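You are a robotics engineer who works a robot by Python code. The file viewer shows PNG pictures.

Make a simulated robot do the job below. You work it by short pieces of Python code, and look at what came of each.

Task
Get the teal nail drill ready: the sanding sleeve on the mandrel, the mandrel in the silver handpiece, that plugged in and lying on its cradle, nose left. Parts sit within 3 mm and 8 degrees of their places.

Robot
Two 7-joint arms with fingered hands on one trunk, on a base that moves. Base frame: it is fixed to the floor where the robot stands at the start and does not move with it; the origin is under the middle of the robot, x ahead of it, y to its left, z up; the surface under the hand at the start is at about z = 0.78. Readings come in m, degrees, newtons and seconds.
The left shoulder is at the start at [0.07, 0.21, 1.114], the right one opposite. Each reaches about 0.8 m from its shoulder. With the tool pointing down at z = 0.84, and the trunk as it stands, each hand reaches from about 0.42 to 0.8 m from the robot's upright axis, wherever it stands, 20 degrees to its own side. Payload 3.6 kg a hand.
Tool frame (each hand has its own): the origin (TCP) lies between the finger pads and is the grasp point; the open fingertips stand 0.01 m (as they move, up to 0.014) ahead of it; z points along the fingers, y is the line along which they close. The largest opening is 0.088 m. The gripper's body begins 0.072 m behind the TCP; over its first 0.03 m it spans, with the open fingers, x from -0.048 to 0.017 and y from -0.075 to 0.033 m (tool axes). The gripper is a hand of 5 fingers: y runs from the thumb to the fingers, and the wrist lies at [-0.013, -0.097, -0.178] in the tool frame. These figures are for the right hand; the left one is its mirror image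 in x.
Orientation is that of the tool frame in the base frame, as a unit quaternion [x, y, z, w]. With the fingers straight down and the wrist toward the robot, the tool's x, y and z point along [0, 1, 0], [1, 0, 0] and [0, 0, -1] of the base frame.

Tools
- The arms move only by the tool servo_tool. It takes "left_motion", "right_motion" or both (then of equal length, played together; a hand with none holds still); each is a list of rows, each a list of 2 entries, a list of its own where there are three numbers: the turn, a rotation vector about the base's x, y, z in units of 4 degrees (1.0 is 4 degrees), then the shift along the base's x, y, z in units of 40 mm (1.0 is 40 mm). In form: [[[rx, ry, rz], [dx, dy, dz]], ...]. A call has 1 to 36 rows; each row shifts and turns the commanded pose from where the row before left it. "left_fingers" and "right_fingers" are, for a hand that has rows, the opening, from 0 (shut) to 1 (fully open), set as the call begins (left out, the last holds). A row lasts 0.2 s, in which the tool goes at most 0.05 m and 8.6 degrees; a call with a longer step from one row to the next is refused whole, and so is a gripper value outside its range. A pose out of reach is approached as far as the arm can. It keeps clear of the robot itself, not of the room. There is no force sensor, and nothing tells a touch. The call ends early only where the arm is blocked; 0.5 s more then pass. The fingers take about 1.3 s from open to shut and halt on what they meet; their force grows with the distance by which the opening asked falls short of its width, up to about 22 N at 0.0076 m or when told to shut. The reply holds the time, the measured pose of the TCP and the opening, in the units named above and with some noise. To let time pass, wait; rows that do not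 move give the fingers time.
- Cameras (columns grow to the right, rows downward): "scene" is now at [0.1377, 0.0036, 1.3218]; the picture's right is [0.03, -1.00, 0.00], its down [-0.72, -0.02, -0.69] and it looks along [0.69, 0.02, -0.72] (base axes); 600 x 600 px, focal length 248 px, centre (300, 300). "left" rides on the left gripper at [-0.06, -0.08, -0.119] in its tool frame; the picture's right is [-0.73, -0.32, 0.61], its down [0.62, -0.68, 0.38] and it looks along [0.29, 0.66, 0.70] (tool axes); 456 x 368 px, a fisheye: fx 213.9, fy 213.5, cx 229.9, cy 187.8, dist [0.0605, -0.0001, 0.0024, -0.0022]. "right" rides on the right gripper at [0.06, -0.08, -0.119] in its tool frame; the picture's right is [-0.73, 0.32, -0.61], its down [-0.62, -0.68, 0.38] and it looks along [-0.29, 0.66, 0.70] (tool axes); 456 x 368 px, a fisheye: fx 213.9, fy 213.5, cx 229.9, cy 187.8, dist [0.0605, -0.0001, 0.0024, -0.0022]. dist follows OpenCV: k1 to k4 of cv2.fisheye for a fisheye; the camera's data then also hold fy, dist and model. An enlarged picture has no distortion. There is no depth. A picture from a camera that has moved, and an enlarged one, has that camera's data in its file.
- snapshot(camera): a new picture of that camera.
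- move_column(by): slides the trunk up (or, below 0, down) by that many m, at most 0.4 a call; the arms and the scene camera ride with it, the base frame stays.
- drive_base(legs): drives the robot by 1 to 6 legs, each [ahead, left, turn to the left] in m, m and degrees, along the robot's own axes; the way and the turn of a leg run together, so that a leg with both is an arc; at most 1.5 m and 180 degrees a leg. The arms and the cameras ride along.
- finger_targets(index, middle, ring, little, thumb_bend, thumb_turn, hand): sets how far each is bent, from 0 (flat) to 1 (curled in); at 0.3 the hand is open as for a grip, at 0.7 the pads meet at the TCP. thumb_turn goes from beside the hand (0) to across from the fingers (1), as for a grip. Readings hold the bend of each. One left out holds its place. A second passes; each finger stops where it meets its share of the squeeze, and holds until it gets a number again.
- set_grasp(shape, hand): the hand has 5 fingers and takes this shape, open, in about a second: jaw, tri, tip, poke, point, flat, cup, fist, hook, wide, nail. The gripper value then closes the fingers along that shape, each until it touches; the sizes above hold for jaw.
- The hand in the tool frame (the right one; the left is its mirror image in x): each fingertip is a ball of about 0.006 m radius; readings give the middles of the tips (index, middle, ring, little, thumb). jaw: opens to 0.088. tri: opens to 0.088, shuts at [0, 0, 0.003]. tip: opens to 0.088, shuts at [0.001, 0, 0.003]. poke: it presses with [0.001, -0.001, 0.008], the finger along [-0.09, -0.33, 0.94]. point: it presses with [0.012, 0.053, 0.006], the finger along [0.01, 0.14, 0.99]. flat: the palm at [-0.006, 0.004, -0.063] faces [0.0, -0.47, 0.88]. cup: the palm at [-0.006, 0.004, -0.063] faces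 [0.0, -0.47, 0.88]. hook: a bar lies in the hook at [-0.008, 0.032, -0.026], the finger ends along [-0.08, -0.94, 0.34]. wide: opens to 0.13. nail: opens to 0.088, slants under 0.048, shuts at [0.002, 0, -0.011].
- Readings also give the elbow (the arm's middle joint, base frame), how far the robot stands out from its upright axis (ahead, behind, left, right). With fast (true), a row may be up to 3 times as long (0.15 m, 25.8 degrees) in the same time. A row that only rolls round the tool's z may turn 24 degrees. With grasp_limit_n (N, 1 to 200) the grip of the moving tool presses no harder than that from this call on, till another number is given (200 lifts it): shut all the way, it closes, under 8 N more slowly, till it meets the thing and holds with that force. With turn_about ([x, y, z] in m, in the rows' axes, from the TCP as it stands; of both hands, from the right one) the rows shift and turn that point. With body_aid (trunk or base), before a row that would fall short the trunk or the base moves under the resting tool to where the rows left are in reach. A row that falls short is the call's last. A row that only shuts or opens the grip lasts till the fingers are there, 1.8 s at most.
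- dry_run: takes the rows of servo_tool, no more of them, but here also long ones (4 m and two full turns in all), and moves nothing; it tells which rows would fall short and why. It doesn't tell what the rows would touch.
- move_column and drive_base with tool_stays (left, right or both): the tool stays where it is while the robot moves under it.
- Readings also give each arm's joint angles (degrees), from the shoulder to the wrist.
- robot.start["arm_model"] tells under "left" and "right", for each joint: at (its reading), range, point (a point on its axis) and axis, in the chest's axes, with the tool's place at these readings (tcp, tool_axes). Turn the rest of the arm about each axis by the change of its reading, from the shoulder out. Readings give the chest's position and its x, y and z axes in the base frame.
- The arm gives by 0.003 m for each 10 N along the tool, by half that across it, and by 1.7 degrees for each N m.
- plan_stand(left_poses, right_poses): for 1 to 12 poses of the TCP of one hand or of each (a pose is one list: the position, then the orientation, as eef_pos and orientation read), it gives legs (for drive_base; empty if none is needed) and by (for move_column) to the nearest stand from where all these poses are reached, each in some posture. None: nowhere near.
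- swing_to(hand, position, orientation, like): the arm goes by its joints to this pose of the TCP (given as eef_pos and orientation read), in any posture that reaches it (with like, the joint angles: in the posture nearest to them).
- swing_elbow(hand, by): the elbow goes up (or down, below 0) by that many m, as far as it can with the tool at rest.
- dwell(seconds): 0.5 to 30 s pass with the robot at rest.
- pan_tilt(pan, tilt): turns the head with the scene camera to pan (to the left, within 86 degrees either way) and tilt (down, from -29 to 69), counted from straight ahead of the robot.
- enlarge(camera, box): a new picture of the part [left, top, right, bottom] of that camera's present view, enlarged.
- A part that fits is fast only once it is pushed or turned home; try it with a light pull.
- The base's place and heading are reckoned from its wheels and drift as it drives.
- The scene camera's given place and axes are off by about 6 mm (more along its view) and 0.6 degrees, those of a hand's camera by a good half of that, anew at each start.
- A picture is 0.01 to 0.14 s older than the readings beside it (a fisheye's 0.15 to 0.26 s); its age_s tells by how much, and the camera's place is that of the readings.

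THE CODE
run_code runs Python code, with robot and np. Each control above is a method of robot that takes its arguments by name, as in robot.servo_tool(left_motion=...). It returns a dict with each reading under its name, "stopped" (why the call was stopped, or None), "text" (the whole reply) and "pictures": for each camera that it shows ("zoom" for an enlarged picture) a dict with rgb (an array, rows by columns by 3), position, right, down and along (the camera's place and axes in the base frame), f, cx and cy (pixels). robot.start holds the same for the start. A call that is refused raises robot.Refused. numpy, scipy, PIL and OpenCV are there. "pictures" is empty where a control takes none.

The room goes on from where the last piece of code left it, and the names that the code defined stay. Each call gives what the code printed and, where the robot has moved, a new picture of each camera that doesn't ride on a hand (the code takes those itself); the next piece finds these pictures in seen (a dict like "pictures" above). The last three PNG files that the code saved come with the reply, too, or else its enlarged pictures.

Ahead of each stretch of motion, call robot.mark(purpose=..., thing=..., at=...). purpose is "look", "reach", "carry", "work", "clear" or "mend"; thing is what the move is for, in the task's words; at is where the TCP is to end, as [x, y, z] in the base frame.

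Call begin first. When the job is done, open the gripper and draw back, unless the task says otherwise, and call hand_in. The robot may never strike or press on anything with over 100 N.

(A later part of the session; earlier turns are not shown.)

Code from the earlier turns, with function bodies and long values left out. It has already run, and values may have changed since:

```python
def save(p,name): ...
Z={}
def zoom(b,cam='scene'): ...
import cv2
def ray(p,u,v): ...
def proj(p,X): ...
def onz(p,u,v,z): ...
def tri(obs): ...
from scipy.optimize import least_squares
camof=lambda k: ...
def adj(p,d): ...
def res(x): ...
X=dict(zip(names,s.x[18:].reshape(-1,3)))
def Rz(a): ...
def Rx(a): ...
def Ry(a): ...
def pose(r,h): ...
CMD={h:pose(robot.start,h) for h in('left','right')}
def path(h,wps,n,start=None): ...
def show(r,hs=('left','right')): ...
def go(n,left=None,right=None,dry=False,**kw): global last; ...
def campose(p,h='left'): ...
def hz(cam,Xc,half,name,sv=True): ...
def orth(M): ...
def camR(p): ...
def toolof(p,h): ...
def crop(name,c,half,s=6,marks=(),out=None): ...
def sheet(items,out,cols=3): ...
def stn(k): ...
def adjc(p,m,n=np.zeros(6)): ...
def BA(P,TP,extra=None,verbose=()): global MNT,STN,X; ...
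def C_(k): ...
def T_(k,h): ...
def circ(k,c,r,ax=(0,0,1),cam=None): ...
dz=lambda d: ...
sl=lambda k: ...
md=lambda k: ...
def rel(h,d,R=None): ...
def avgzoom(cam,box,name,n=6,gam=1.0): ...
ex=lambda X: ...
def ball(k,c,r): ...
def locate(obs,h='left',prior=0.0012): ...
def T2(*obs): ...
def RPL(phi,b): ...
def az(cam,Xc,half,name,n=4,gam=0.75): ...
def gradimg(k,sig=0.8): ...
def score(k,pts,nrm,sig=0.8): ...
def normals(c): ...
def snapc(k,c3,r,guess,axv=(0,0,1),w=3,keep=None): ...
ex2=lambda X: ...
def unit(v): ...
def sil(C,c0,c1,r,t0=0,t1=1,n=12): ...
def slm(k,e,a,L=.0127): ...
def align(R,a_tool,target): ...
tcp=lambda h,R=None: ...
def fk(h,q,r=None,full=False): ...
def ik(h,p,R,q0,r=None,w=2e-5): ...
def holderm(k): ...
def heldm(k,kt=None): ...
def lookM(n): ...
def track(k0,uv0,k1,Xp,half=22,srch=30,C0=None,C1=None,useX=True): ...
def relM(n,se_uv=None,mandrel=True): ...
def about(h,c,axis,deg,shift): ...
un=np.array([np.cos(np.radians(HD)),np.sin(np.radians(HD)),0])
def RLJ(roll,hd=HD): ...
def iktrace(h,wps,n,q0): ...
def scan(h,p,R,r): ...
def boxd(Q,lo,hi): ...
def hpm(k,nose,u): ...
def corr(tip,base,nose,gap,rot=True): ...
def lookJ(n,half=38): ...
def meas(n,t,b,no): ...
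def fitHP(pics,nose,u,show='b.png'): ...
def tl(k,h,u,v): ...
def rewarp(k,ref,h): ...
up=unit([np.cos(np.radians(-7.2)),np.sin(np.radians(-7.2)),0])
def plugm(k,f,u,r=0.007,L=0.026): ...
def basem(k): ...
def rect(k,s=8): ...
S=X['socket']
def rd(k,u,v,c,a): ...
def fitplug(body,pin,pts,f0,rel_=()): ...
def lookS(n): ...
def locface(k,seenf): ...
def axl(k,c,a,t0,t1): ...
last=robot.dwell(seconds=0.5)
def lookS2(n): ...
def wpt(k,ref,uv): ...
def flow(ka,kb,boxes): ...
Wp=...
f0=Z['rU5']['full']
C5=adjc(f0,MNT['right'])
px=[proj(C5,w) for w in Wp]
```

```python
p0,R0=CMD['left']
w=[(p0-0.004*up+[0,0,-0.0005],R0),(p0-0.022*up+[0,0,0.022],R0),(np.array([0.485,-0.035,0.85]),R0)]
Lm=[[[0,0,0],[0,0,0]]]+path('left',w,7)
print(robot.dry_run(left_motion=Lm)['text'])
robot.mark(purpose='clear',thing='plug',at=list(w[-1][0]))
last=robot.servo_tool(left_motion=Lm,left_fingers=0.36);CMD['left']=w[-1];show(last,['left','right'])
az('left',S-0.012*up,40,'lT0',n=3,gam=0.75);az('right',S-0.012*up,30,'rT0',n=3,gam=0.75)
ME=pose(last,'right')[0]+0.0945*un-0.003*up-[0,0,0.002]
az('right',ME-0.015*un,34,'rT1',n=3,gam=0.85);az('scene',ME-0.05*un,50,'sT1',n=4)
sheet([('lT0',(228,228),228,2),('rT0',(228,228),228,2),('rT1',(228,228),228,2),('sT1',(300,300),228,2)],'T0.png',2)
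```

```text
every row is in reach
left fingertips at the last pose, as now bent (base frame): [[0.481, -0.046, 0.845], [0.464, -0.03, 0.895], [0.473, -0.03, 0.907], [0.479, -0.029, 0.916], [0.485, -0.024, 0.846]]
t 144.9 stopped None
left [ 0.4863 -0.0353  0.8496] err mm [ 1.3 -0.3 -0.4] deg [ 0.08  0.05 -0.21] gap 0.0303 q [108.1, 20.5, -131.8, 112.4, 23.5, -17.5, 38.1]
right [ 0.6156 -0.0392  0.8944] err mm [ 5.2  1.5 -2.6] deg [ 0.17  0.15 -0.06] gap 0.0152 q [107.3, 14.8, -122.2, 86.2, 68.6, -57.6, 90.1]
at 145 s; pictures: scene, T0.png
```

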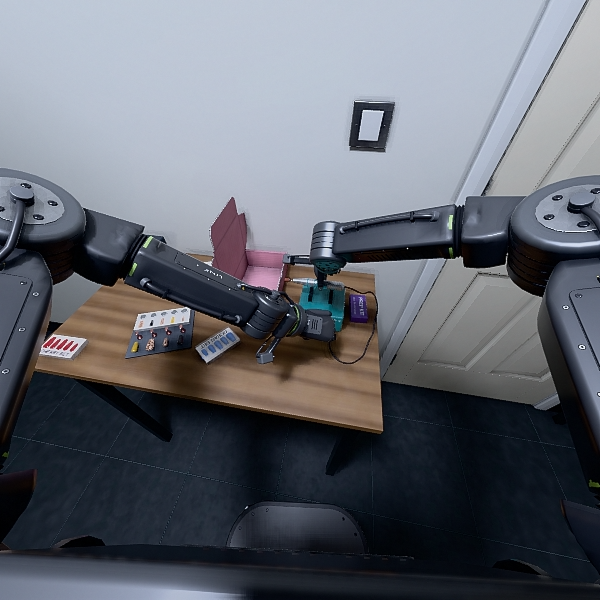

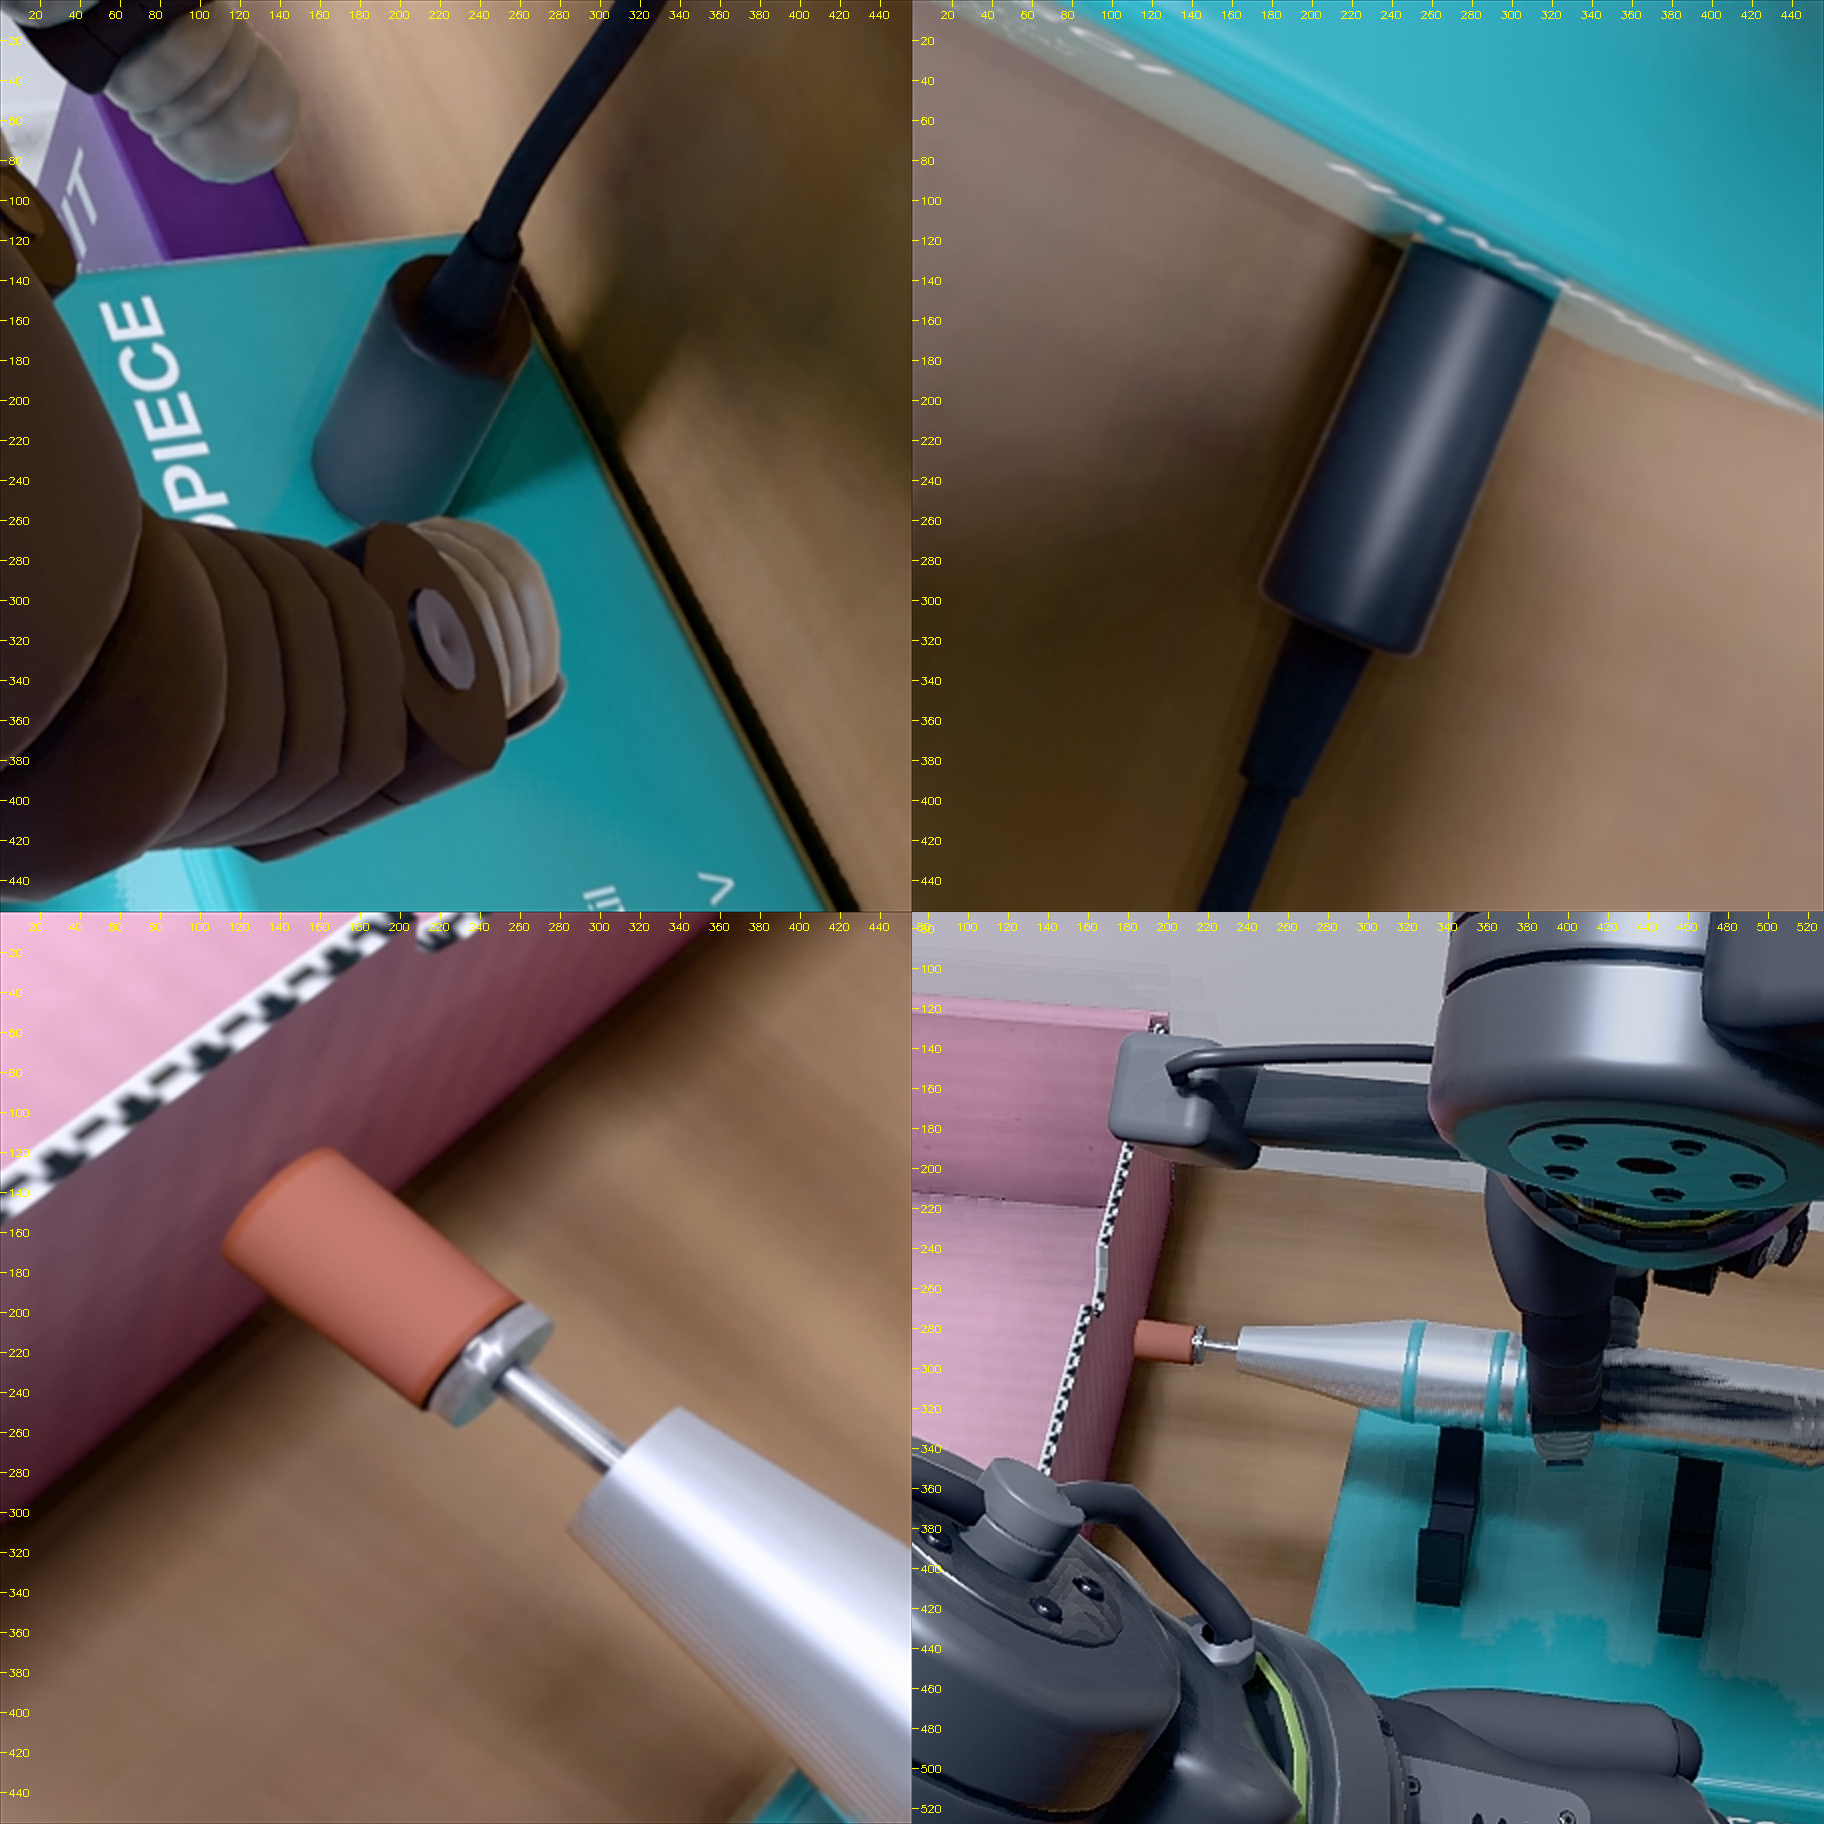

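```python
STN.pop(stn('rT1'),None)
print(T2(('rT1',138,146),('sT1',184,284)),T2(('rT1',312,280),('sT1',236,288.5)),ME)
pr,Rr=T_('rT1','right');print(pr)
SP=[((0.013,-0.097,-0.178),0.05),((0.013,-0.064,-0.134),0.042),((0.03,0.015,-0.075),0.02),((-0.002,0.015,-0.075),0.02),((0.03,-0.02,-0.10),0.025),((0,-0.02,-0.10),0.025),((0.04,0.028,-0.03),0.01),((0.012,0.028,-0.025),0.01),((0,0.028,-0.03),0.009),((-0.06,-0.08,-0.119),0.025),((0,-0.035,-0.055),0.018),((0,0,0),0.012)]
SC=np.array([s[0] for s in SP]);SR=np.array([s[1] for s in SP])
def seg(a,b,n=8):return np.linspace(a,b,n)
LID=np.vstack([seg(X['lid_ear'],X['lid_fold_f']),seg(X['lid_fold_f'],X['lid_top_f']),seg(X['lid_top_f'],X['lid_top_b']),seg(X['lid_ear'],[0.605,0.222,0.845]),seg([0.65,0.218,0.85],[0.65,0.218,1.03])])
rc=Z['rT1']['position'];rwst=pr+Rr@[-0.013,-0.097,-0.178]
OB={'lid':(LID,0.003),'rcam':(seg(rc,pr+Rr@[0.02,-0.07,-0.135],4),0.022),'rwrist':(np.array([rwst,pr+Rr@[-0.013,-0.064,-0.134]]),0.048),'rhand':(np.array([pr+Rr@v for v in([0,-0.035,-0.055],[0,0.015,-0.075],[0,-0.02,-0.1])]),0.022),'hp':(seg(ME-0.022*un,ME-0.15*un,14),0.011),'base':(np.array([[x,y,0.83] for x in np.arange(0.555,0.67,0.01) for y in np.arange(-0.09,0.02,0.01)]),0.012),'pink':(np.array([[x,y,0.84] for x in np.arange(0.595,0.8,0.01) for y in np.arange(0.08,0.22,0.01)]),0.005)}
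def clr(p,R):
    Q=p+SC@R.T;return {k:round(float((np.linalg.norm(Q[:,None]-P[None],axis=2)-SR[:,None]-r).min())*1000) for k,(P,r) in OB.items()}
for b in (25,33,45,55):
    for al in (0,-10):
        R=RPL(-7.3,b)@Rx(al);p=ME-R@[0,0.012,0.003]
        q,e=ik('left',p,R,np.array(last['left_joint angles']))
        print(b,al,clr(p+0.012*un,R),clr(p-0.008*un,R)['rcam'],q.round(0),fk('left',q,full=True)[2][3].round(2))
```

```text
(array([0.6262, 0.0557, 0.8918]), [0.0006, 0.0006]) (array([0.6206, 0.0327, 0.8955]), [0.0006, 0.0006]) [0.6241 0.055  0.8924]
[ 0.6144 -0.0404  0.8958]
25 0 {'lid': 19, 'rcam': 40, 'rwrist': 71, 'rhand': 64, 'hp': 14, 'base': 71, 'pink': 38} 28 [ 81.  33. -84.  76. 104. -50. -71.] [0.34 0.35 1.07]
25 -10 {'lid': -9, 'rcam': 48, 'rwrist': 83, 'rhand': 70, 'hp': 19, 'base': 70, 'pink': 36} 37 [ 109.   21. -143.   71.   17.   37.   50.] [0.36 0.3  1.19]
33 0 {'lid': 34, 'rcam': 39, 'rwrist': 70, 'rhand': 64, 'hp': 14, 'base': 71, 'pink': 38} 27 [ 116.   20. -147.   84.   20.   19.   45.] [0.35 0.3  1.22]
33 -10 {'lid': 8, 'rcam': 48, 'rwrist': 82, 'rhand': 70, 'hp': 19, 'base': 70, 'pink': 36} 36 [ 109.   26. -139.   78.   18.   29.   40.] [0.35 0.33 1.18]
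45 0 {'lid': 43, 'rcam': 36, 'rwrist': 68, 'rhand': 65, 'hp': 14, 'base': 71, 'pink': 38} 25 [ 109.   30. -135.   92.   16.    4.   31.] [0.34 0.35 1.19]
45 -10 {'lid': 16, 'rcam': 45, 'rwrist': 80, 'rhand': 70, 'hp': 19, 'base': 70, 'pink': 36} 33 [ 103.   34. -129.   86.   16.   17.   26.] [0.34 0.36 1.16]
55 0 {'lid': 40, 'rcam': 35, 'rwrist': 69, 'rhand': 65, 'hp': 14, 'base': 70, 'pink': 37} 25 [  99.   38. -122.   97.    5.   -5.   24.] [0.33 0.38 1.14]
55 -10 {'lid': 12, 'rcam': 44, 'rwrist': 81, 'rhand': 70, 'hp': 19, 'base': 70, 'pink': 36} 31 [  93.   40. -117.   90.   10.   10.   15.] [0.32 0.39 1.12]
at 145 s; pictures: none, as the robot has not moved
```

```python
ME=np.array([0.6242,0.0548,0.894])
RM=RPL(-7.3,42)@Rx(-4)
pc=ME-RM@[0,0.012,0.003];ppc=pc+0.010*un;print(pc)
w=[(np.array([0.495,0.03,0.868]),RPL(-7.3,37)),(np.array([0.55,0.072,0.889]),RPL(-7.3,41)),(ppc,RM)]
tr=iktrace('left',w,12,last['left_joint angles'])
for q,e,p,R in tr:print(p.round(3),q.round(0),round(e,4),clr(p,R))
go(12,left=w+[(pc-0.012*un,RM)],dry=True);None
```

```text
[0.6243 0.0671 0.8956]
[ 0.485 -0.023  0.853] [ 108.   23. -132.  114.   22.  -17.   37.] 0.0 {'lid': 166, 'rcam': 58, 'rwrist': 56, 'rhand': 65, 'hp': 91, 'base': 49, 'pink': 134}
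[ 0.487 -0.007  0.857] [ 109.   26. -133.  115.   21.  -17.   37.] 0.0 {'lid': 157, 'rcam': 57, 'rwrist': 60, 'rhand': 61, 'hp': 93, 'base': 49, 'pink': 123}
[0.49  0.01  0.861] [ 110.   29. -134.  117.   19.  -16.   35.] 0.0 {'lid': 148, 'rcam': 53, 'rwrist': 60, 'rhand': 59, 'hp': 93, 'base': 49, 'pink': 111}
[0.494 0.027 0.867] [ 111.   32. -135.  117.   18.  -15.   34.] 0.0 {'lid': 140, 'rcam': 51, 'rwrist': 62, 'rhand': 58, 'hp': 93, 'base': 49, 'pink': 100}
[0.503 0.043 0.873] [ 113.   35. -136.  117.   17.  -13.   33.] 0.0 {'lid': 128, 'rcam': 48, 'rwrist': 63, 'rhand': 57, 'hp': 89, 'base': 52, 'pink': 88}
[0.52  0.059 0.881] [ 114.   36. -138.  115.   17.   -9.   32.] 0.0 {'lid': 108, 'rcam': 35, 'rwrist': 62, 'rhand': 54, 'hp': 78, 'base': 55, 'pink': 71}
[0.541 0.07  0.887] [ 115.   36. -138.  111.   17.   -5.   32.] 0.0 {'lid': 89, 'rcam': 24, 'rwrist': 60, 'rhand': 52, 'hp': 64, 'base': 60, 'pink': 55}
[0.56  0.073 0.891] [ 114.   36. -138.  107.   16.   -1.   32.] 0.0 {'lid': 74, 'rcam': 18, 'rwrist': 59, 'rhand': 51, 'hp': 50, 'base': 64, 'pink': 45}
[0.579 0.075 0.893] [ 113.   34. -138.  101.   16.    3.   32.] 0.0 {'lid': 60, 'rcam': 17, 'rwrist': 59, 'rhand': 52, 'hp': 36, 'base': 67, 'pink': 38}
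[0.598 0.076 0.895] [ 112.   33. -137.   96.   16.    7.   32.] 0.0 {'lid': 50, 'rcam': 23, 'rwrist': 62, 'rhand': 56, 'hp': 26, 'base': 69, 'pink': 38}
[0.613 0.077 0.895] [ 111.   32. -137.   92.   16.   11.   32.] 0.0 {'lid': 42, 'rcam': 31, 'rwrist': 66, 'rhand': 63, 'hp': 20, 'base': 70, 'pink': 39}
[0.626 0.077 0.896] [ 109.   31. -137.   88.   17.   13.   32.] 0.0 {'lid': 35, 'rcam': 39, 'rwrist': 70, 'rhand': 64, 'hp': 16, 'base': 70, 'pink': 39}
every row is in reach
left fingertips at the last pose, as now bent (base frame): [[0.621, 0.033, 0.894], [0.602, 0.063, 0.93], [0.608, 0.066, 0.944], [0.612, 0.067, 0.954], [0.629, 0.077, 0.892]]
at 145 s; pictures: scene
```

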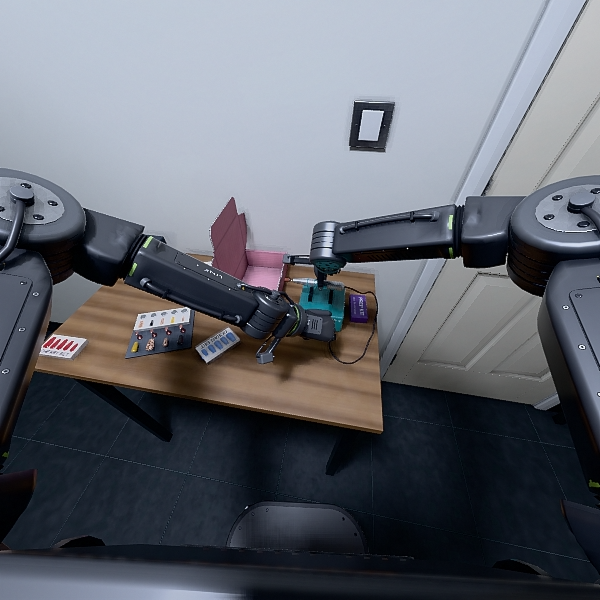

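```python
w=[(np.array([0.495,0.035,0.865]),RPL(-7.3,37)),(np.array([0.555,0.087,0.884]),RPL(-7.3,41)),(ppc,RM)]
tr=iktrace('left',w,11,last['left_joint angles']);print({k:min(clr(p,R)[k] for q,e,p,R in tr) for k in OB})
robot.mark(purpose='reach',thing='mandrel (press home)',at=list(pc))
go(11,left=w,left_fingers=0.0,grasp_limit_n=22)
last=robot.dwell(seconds=0.5);show(last,['left','right']);print(last['left_fingertips'])
def lookM(n):
    az('left',ME-0.005*un,34,'lM%s'%n,n=3,gam=0.7);az('right',ME-0.010*un,34,'rM%s'%n,n=3,gam=0.8);az('scene',ME-0.02*un,30,'sM%s'%n,n=3)
    sheet([('lM%s'%n,(228,228),228,2),('rM%s'%n,(228,228),228,2),('sM%s'%n,(300,300),228,2)],'M%s.png'%n,2)
lookM(0)
```

```text
{'lid': 35, 'rcam': 28, 'rwrist': 57, 'rhand': 60, 'hp': 16, 'base': 48, 'pink': 35}
t 147.7 stopped None
left [0.6264 0.0791 0.8971] err mm [0.9 2.1 1.5] deg [ 0.04  0.02 -0.  ] gap 0.0009 q [110.1, 30.7, -137.2, 88.4, 17.8, 13.2, 31.1]
t 148.2 stopped None
left [0.6264 0.0791 0.8968] err mm [0.9 2.1 1.2] deg [ 0.04  0.02 -0.  ] gap 0.0018 q [110.0, 30.7, -137.1, 88.4, 17.8, 13.1, 31.0]
right [ 0.6156 -0.039   0.8944] err mm [ 5.2  1.7 -2.6] deg [ 0.17  0.15 -0.06] gap 0.0152 q [107.3, 14.8, -122.2, 86.3, 68.6, -57.7, 90.1]
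[[-0.0048, -0.0172, -0.0065], [0.0067, 0.0011, -0.0461], [0.0204, -0.0045, -0.0544], [0.0308, -0.0045, -0.0593], [0.0028, 0.0122, -0.0067]]
at 148 s; pictures: scene, M0.png
```

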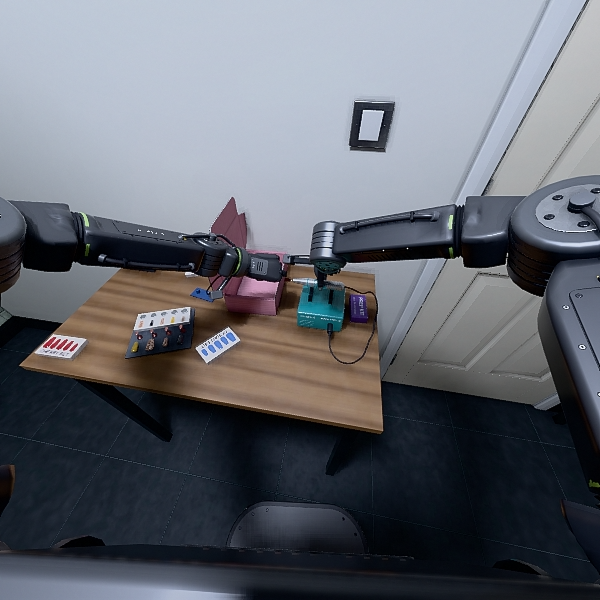

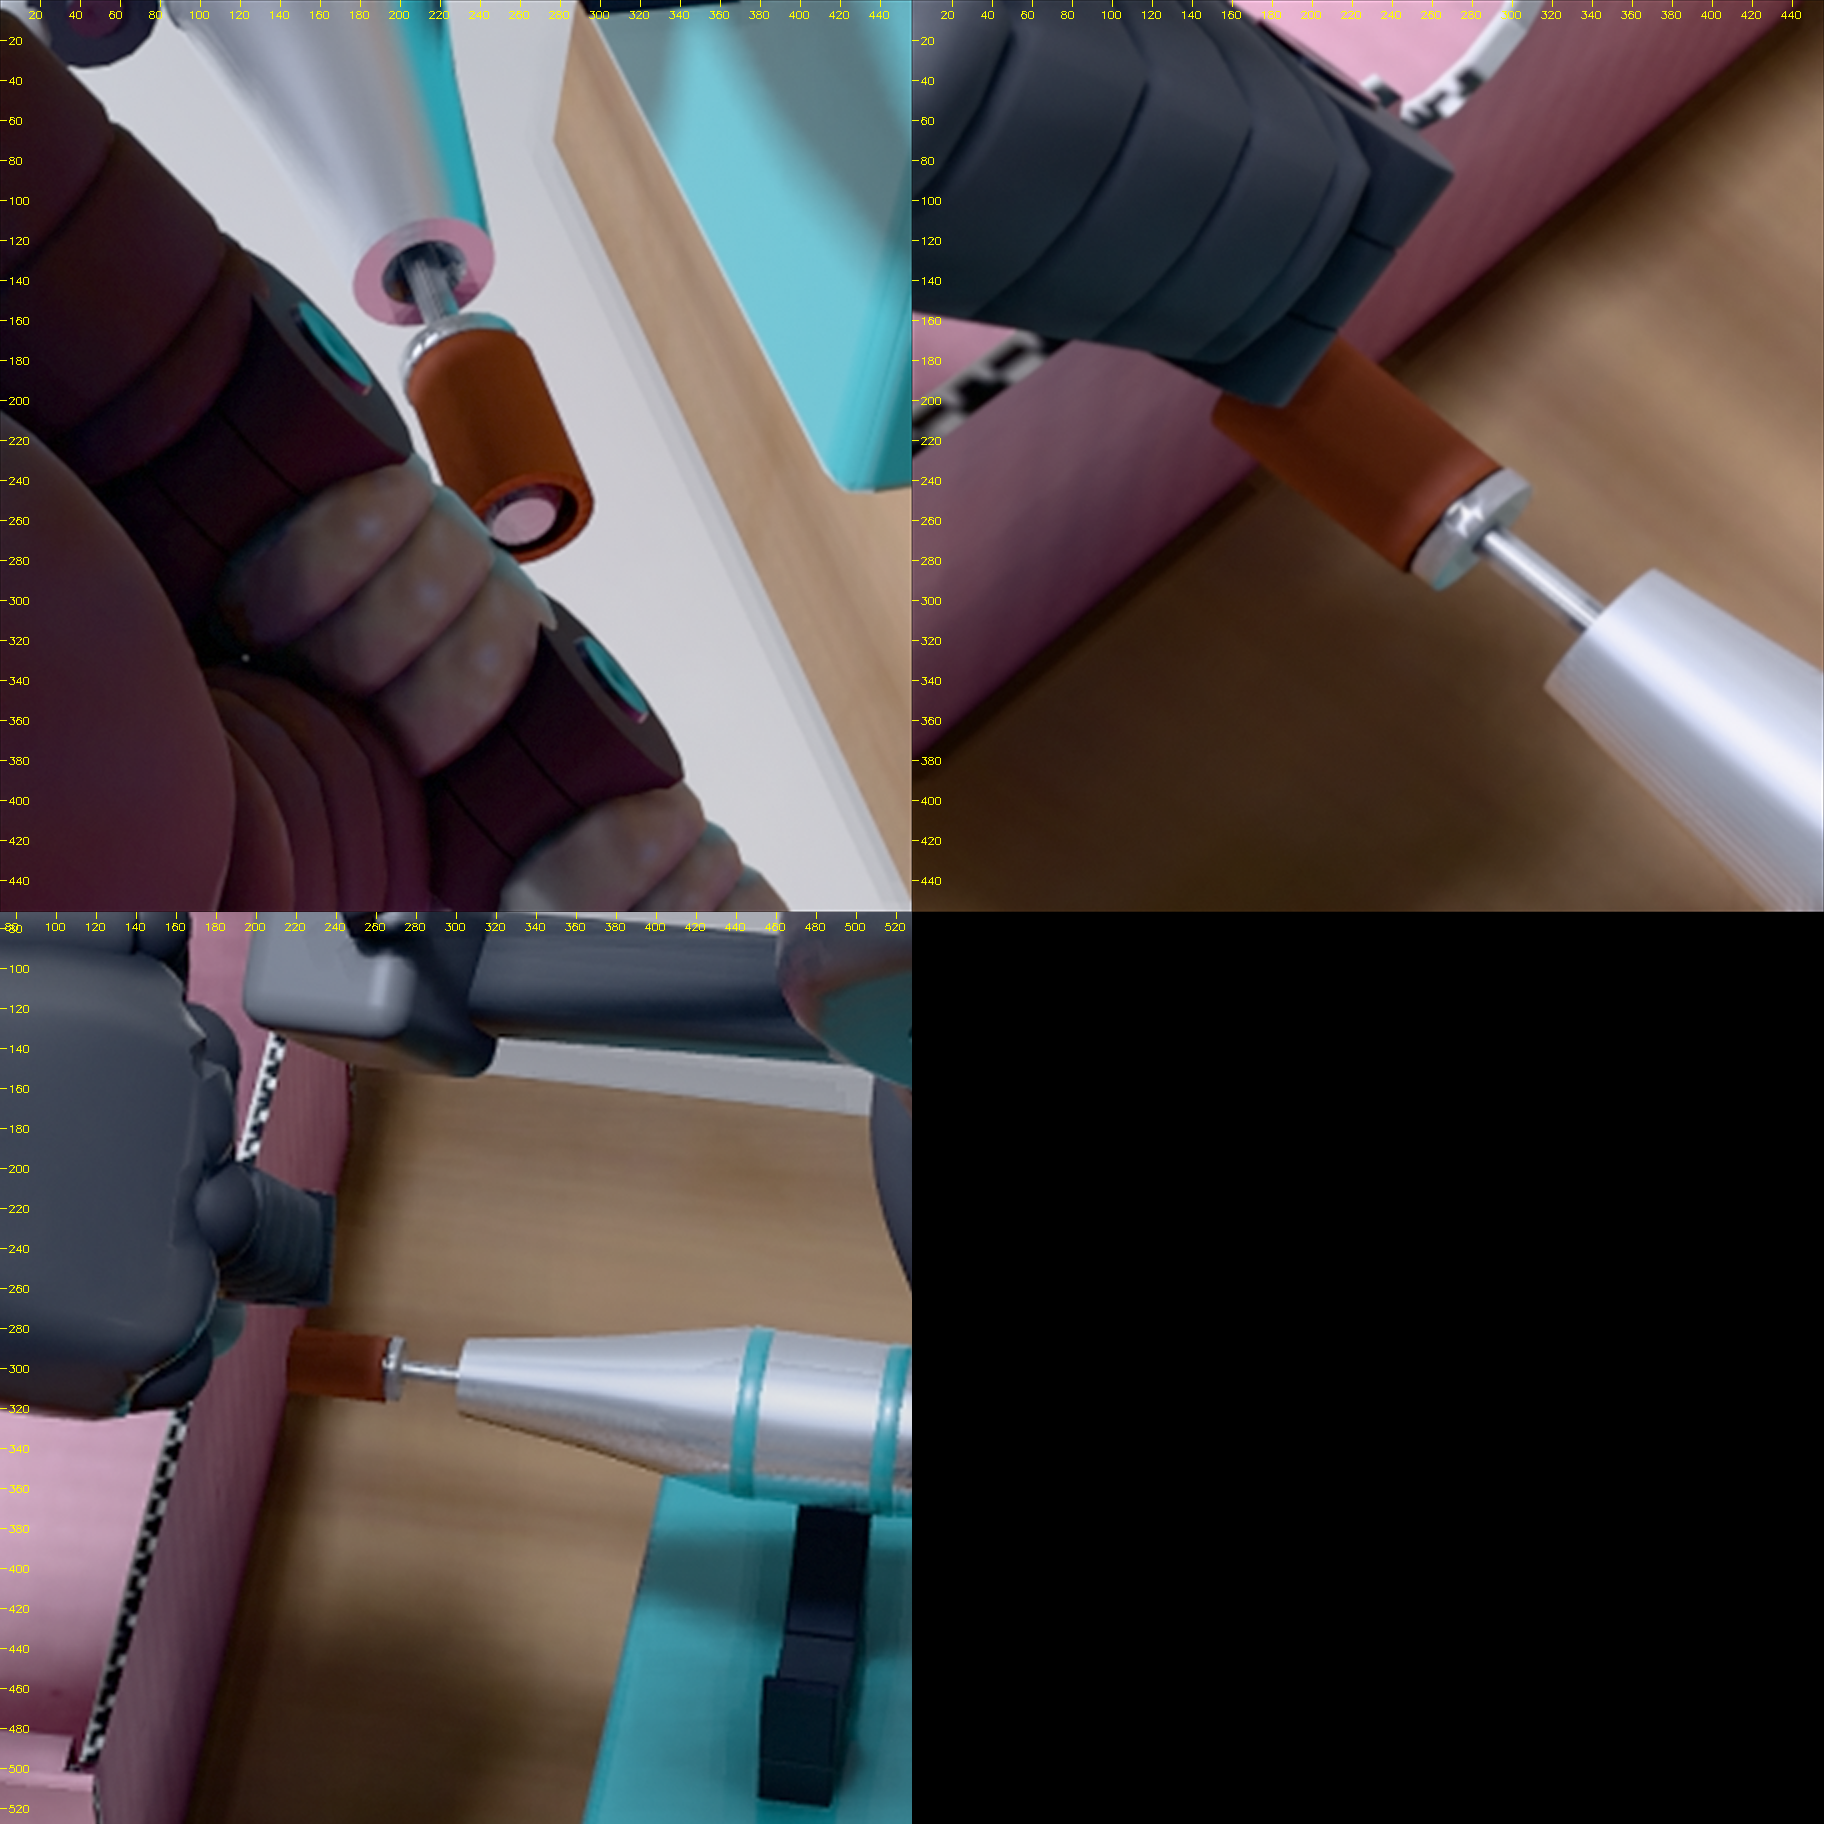

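```python
robot.mark(purpose='mend',thing='mandrel (press home; uncross the fingers)',at=list(ppc))
go(3,left=[rel('left',[0,0,0])],left_fingers=0.05)
last=robot.dwell(seconds=0.5);show(last,['left']);print(last['left_fingertips'],last['left_bend'])
lookM(1)
```

```text
t 149.6 stopped None
left [0.6264 0.0792 0.8968] err mm [0.9 2.2 1.2] deg [ 0.04  0.02 -0.  ] gap 0.0026 q [110.0, 30.7, -137.1, 88.4, 17.8, 13.1, 31.0]
t 150.1 stopped None
left [0.6264 0.0792 0.8968] err mm [0.9 2.2 1.2] deg [ 0.04  0.02 -0.  ] gap 0.0031 q [110.0, 30.7, -137.1, 88.4, 17.8, 13.1, 31.0]
[[-0.0003, 0.0085, 0.0043], [0.0076, -0.0031, -0.0391], [0.0211, -0.006, -0.0466], [0.0313, -0.0071, -0.052], [-0.0005, -0.0085, 0.0032]] [0.67, 0.93, 0.95, 0.96, 0.68, 1.0]
at 150 s; pictures: scene, M1.png
```

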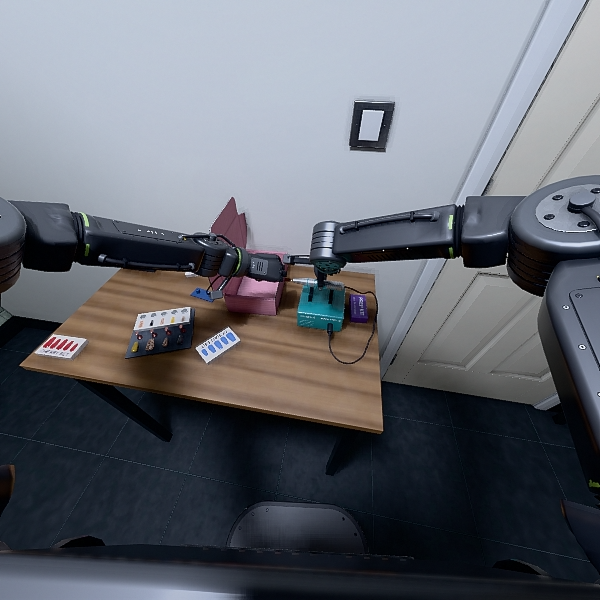

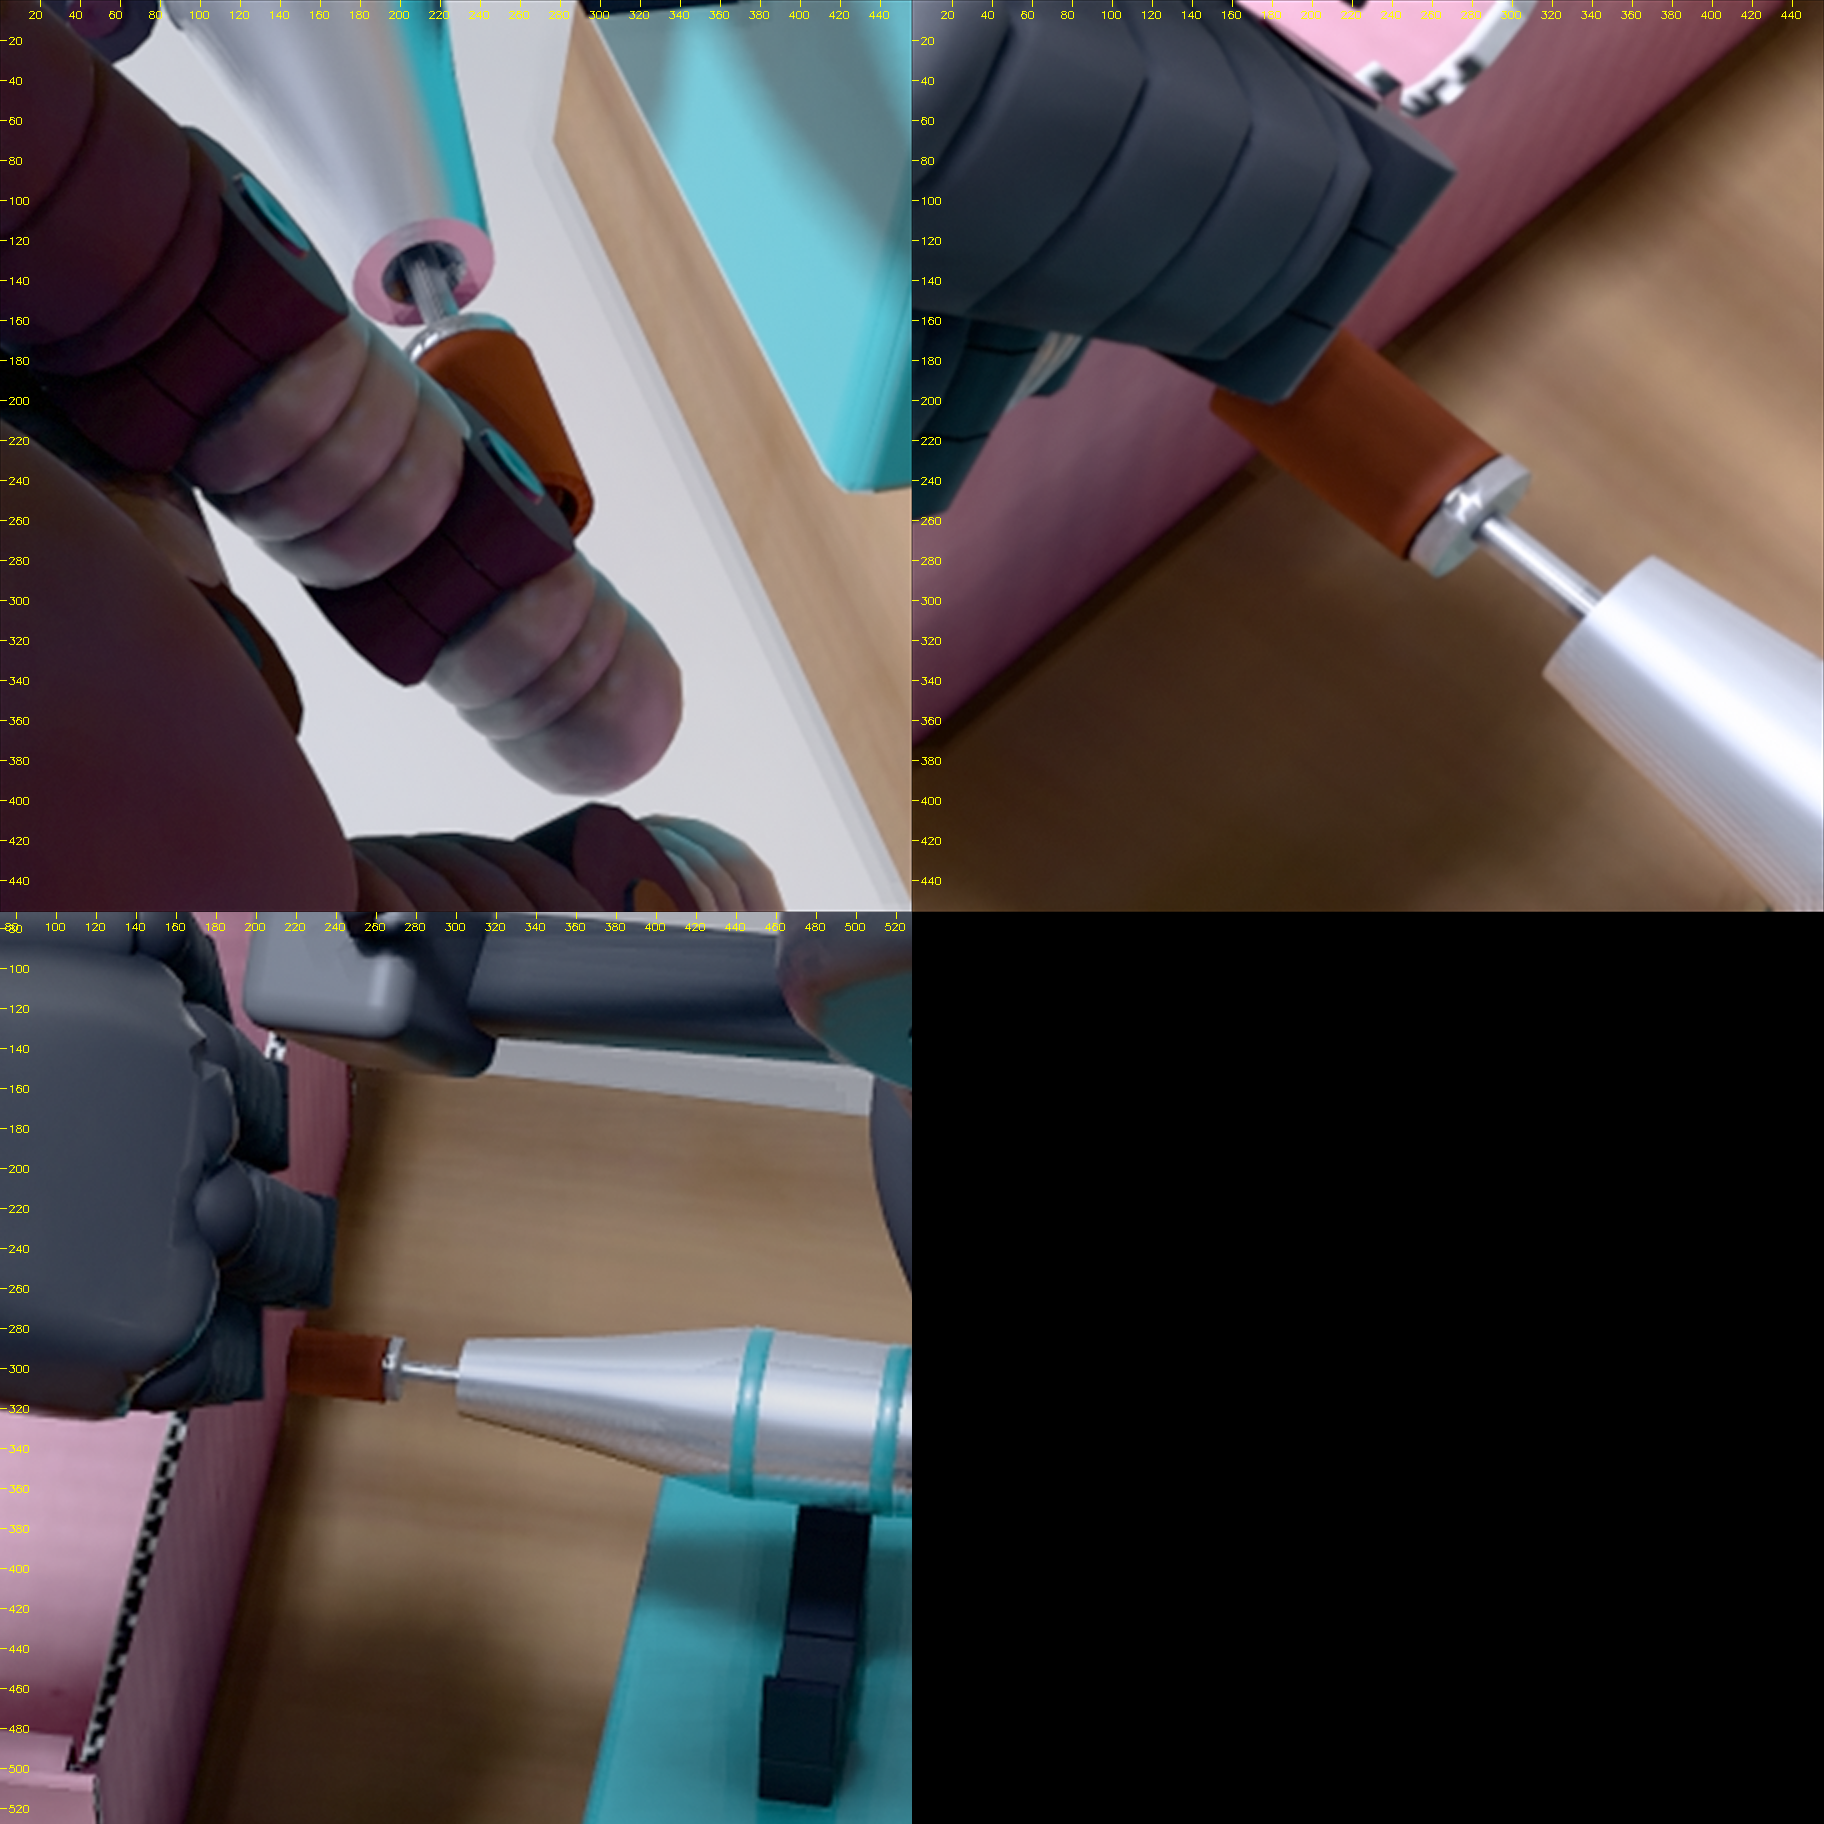

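```python
print(stn('lM0'),stn('lM1'))
no=T2(('lM0',212,136),('rM0',344.5,315));en=T2(('lM0',266,258.5),('rM0',171,186));print(no,en)
ax_=unit(en[0]-no[0]);print(ax_,np.linalg.norm(en[0]-no[0]))
p,R=T_('lM0','left');print(p,R.T@(en[0]-p),R.T@ax_)
pr,Rr=T_('rM0','right');print(Rr.T@(no[0]-pr))
tip=p+R@[0,0.0085,0.0035]
sheet([(k,(228,228),228,2,[ball(k,tip,0.006),circ(k,en[0],0.004,un),circ(k,no[0],0.0052,un),axl(k,en[0],un,-0.03,0.016)]) for k in('lM0','rM0')],'k.png',2)
```

```text
('left', np.float64(0.5186), np.float64(0.1807), np.float64(0.9385)) ('left', np.float64(0.5185), np.float64(0.1807), np.float64(0.9385))
(array([0.6234, 0.0323, 0.8912]), [0.0002, 0.0002]) (array([0.6257, 0.0556, 0.891 ]), [0.0004, 0.0004])
[ 0.1011  0.9949 -0.0059] 0.023384477354769746
[0.627  0.0783 0.8945] [-0.0011  0.0224  0.0052] [-0.0232 -0.9965 -0.0802]
[0.0731 0.     0.0049]
at 150 s; pictures: k.png
```

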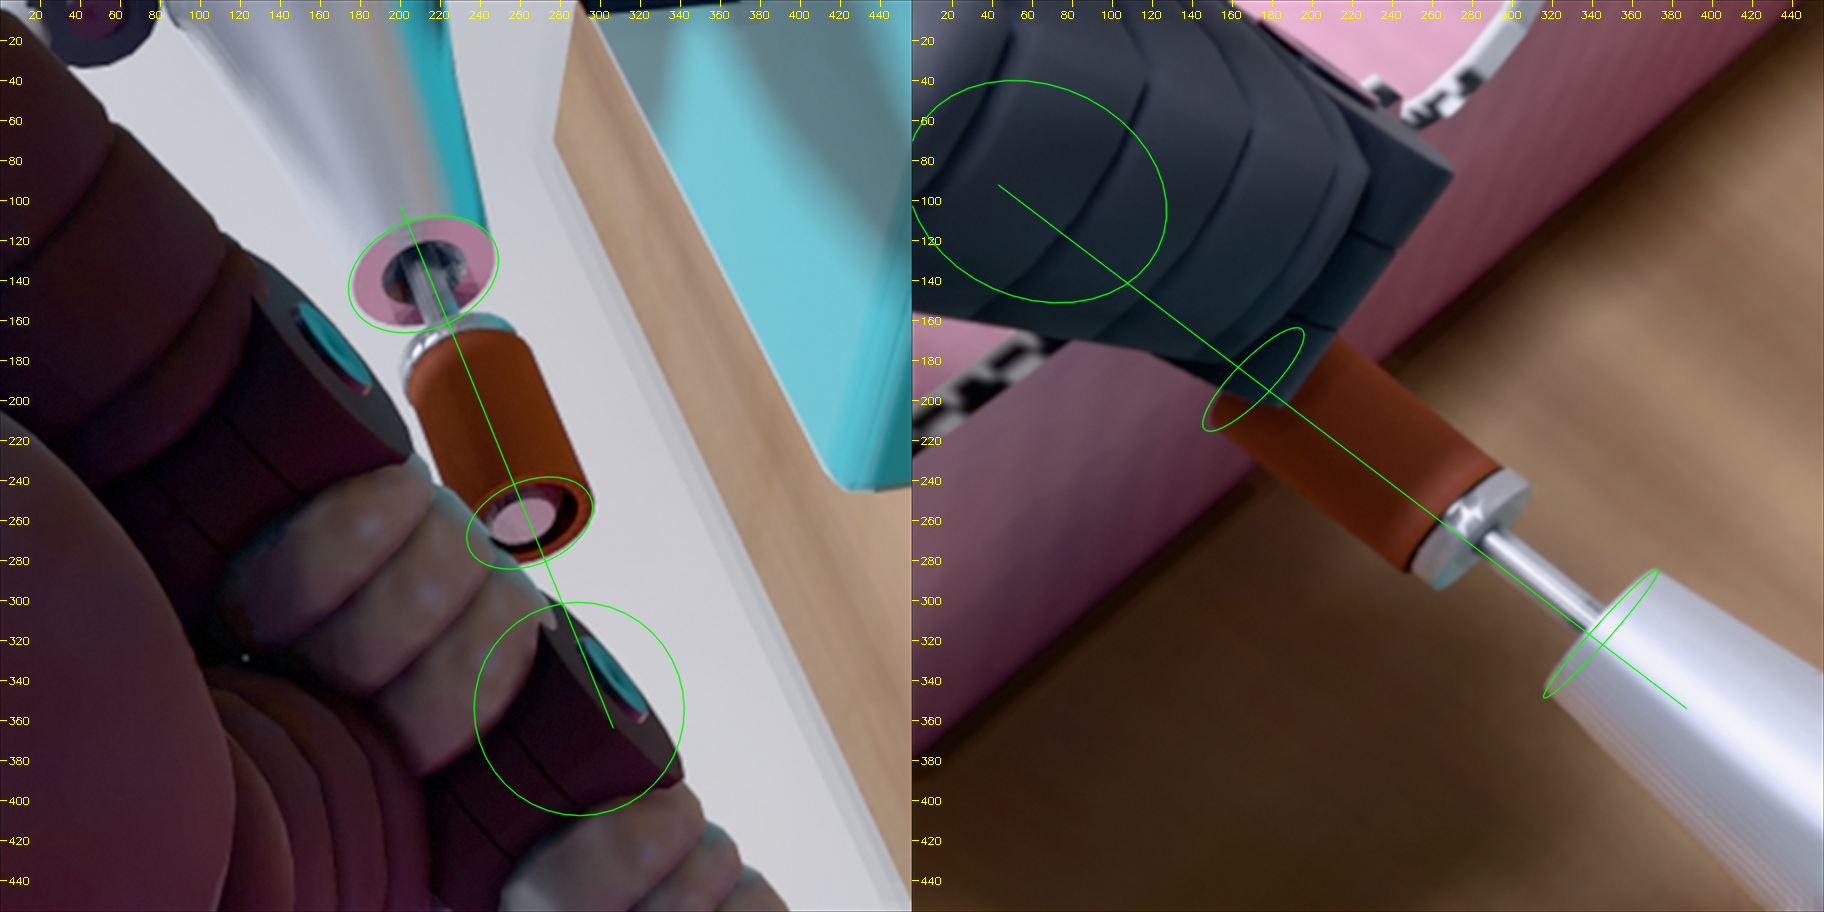

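```python
robot.mark(purpose='work',thing='mandrel (press home)',at=list(CMD['left'][0]-0.017*un))
go(5,left=[rel('left',-0.007*ax_-0.001*RM[:,0]),rel('left',-0.0135*ax_-0.001*RM[:,0])],right=[rel('right',[0,0,0])],grasp_limit_n=22)
print(last['left_fingertips'],last['right_fingertips'])
lookM(2)
```

```text
t 151.7 stopped None
left [0.6232 0.0657 0.8946] err mm [-0.2  2.  -0.4] deg [ 0.16 -0.09  0.3 ] gap 0.004 q [109.6, 29.4, -136.4, 89.0, 18.1, 11.2, 31.3]
right [ 0.6148 -0.0401  0.8946] err mm [ 4.4  0.6 -2.4] deg [-0.08  0.09 -0.22] gap 0.0137 q [107.3, 14.9, -122.3, 86.3, 68.5, -57.8, 90.1]
[[-0.0009, 0.0042, 0.0026], [0.0076, -0.0031, -0.0391], [0.0211, -0.006, -0.0466], [0.0313, -0.0071, -0.052], [-0.0005, -0.0085, 0.0032]] [[0.0087, 0.0126, 0.0033], [-0.0048, 0.0113, 0.0032], [-0.0209, -0.0045, -0.0543], [-0.0316, -0.0058, -0.0592], [0.0002, -0.0167, 0.0022]]
at 152 s; pictures: scene, M2.png
```

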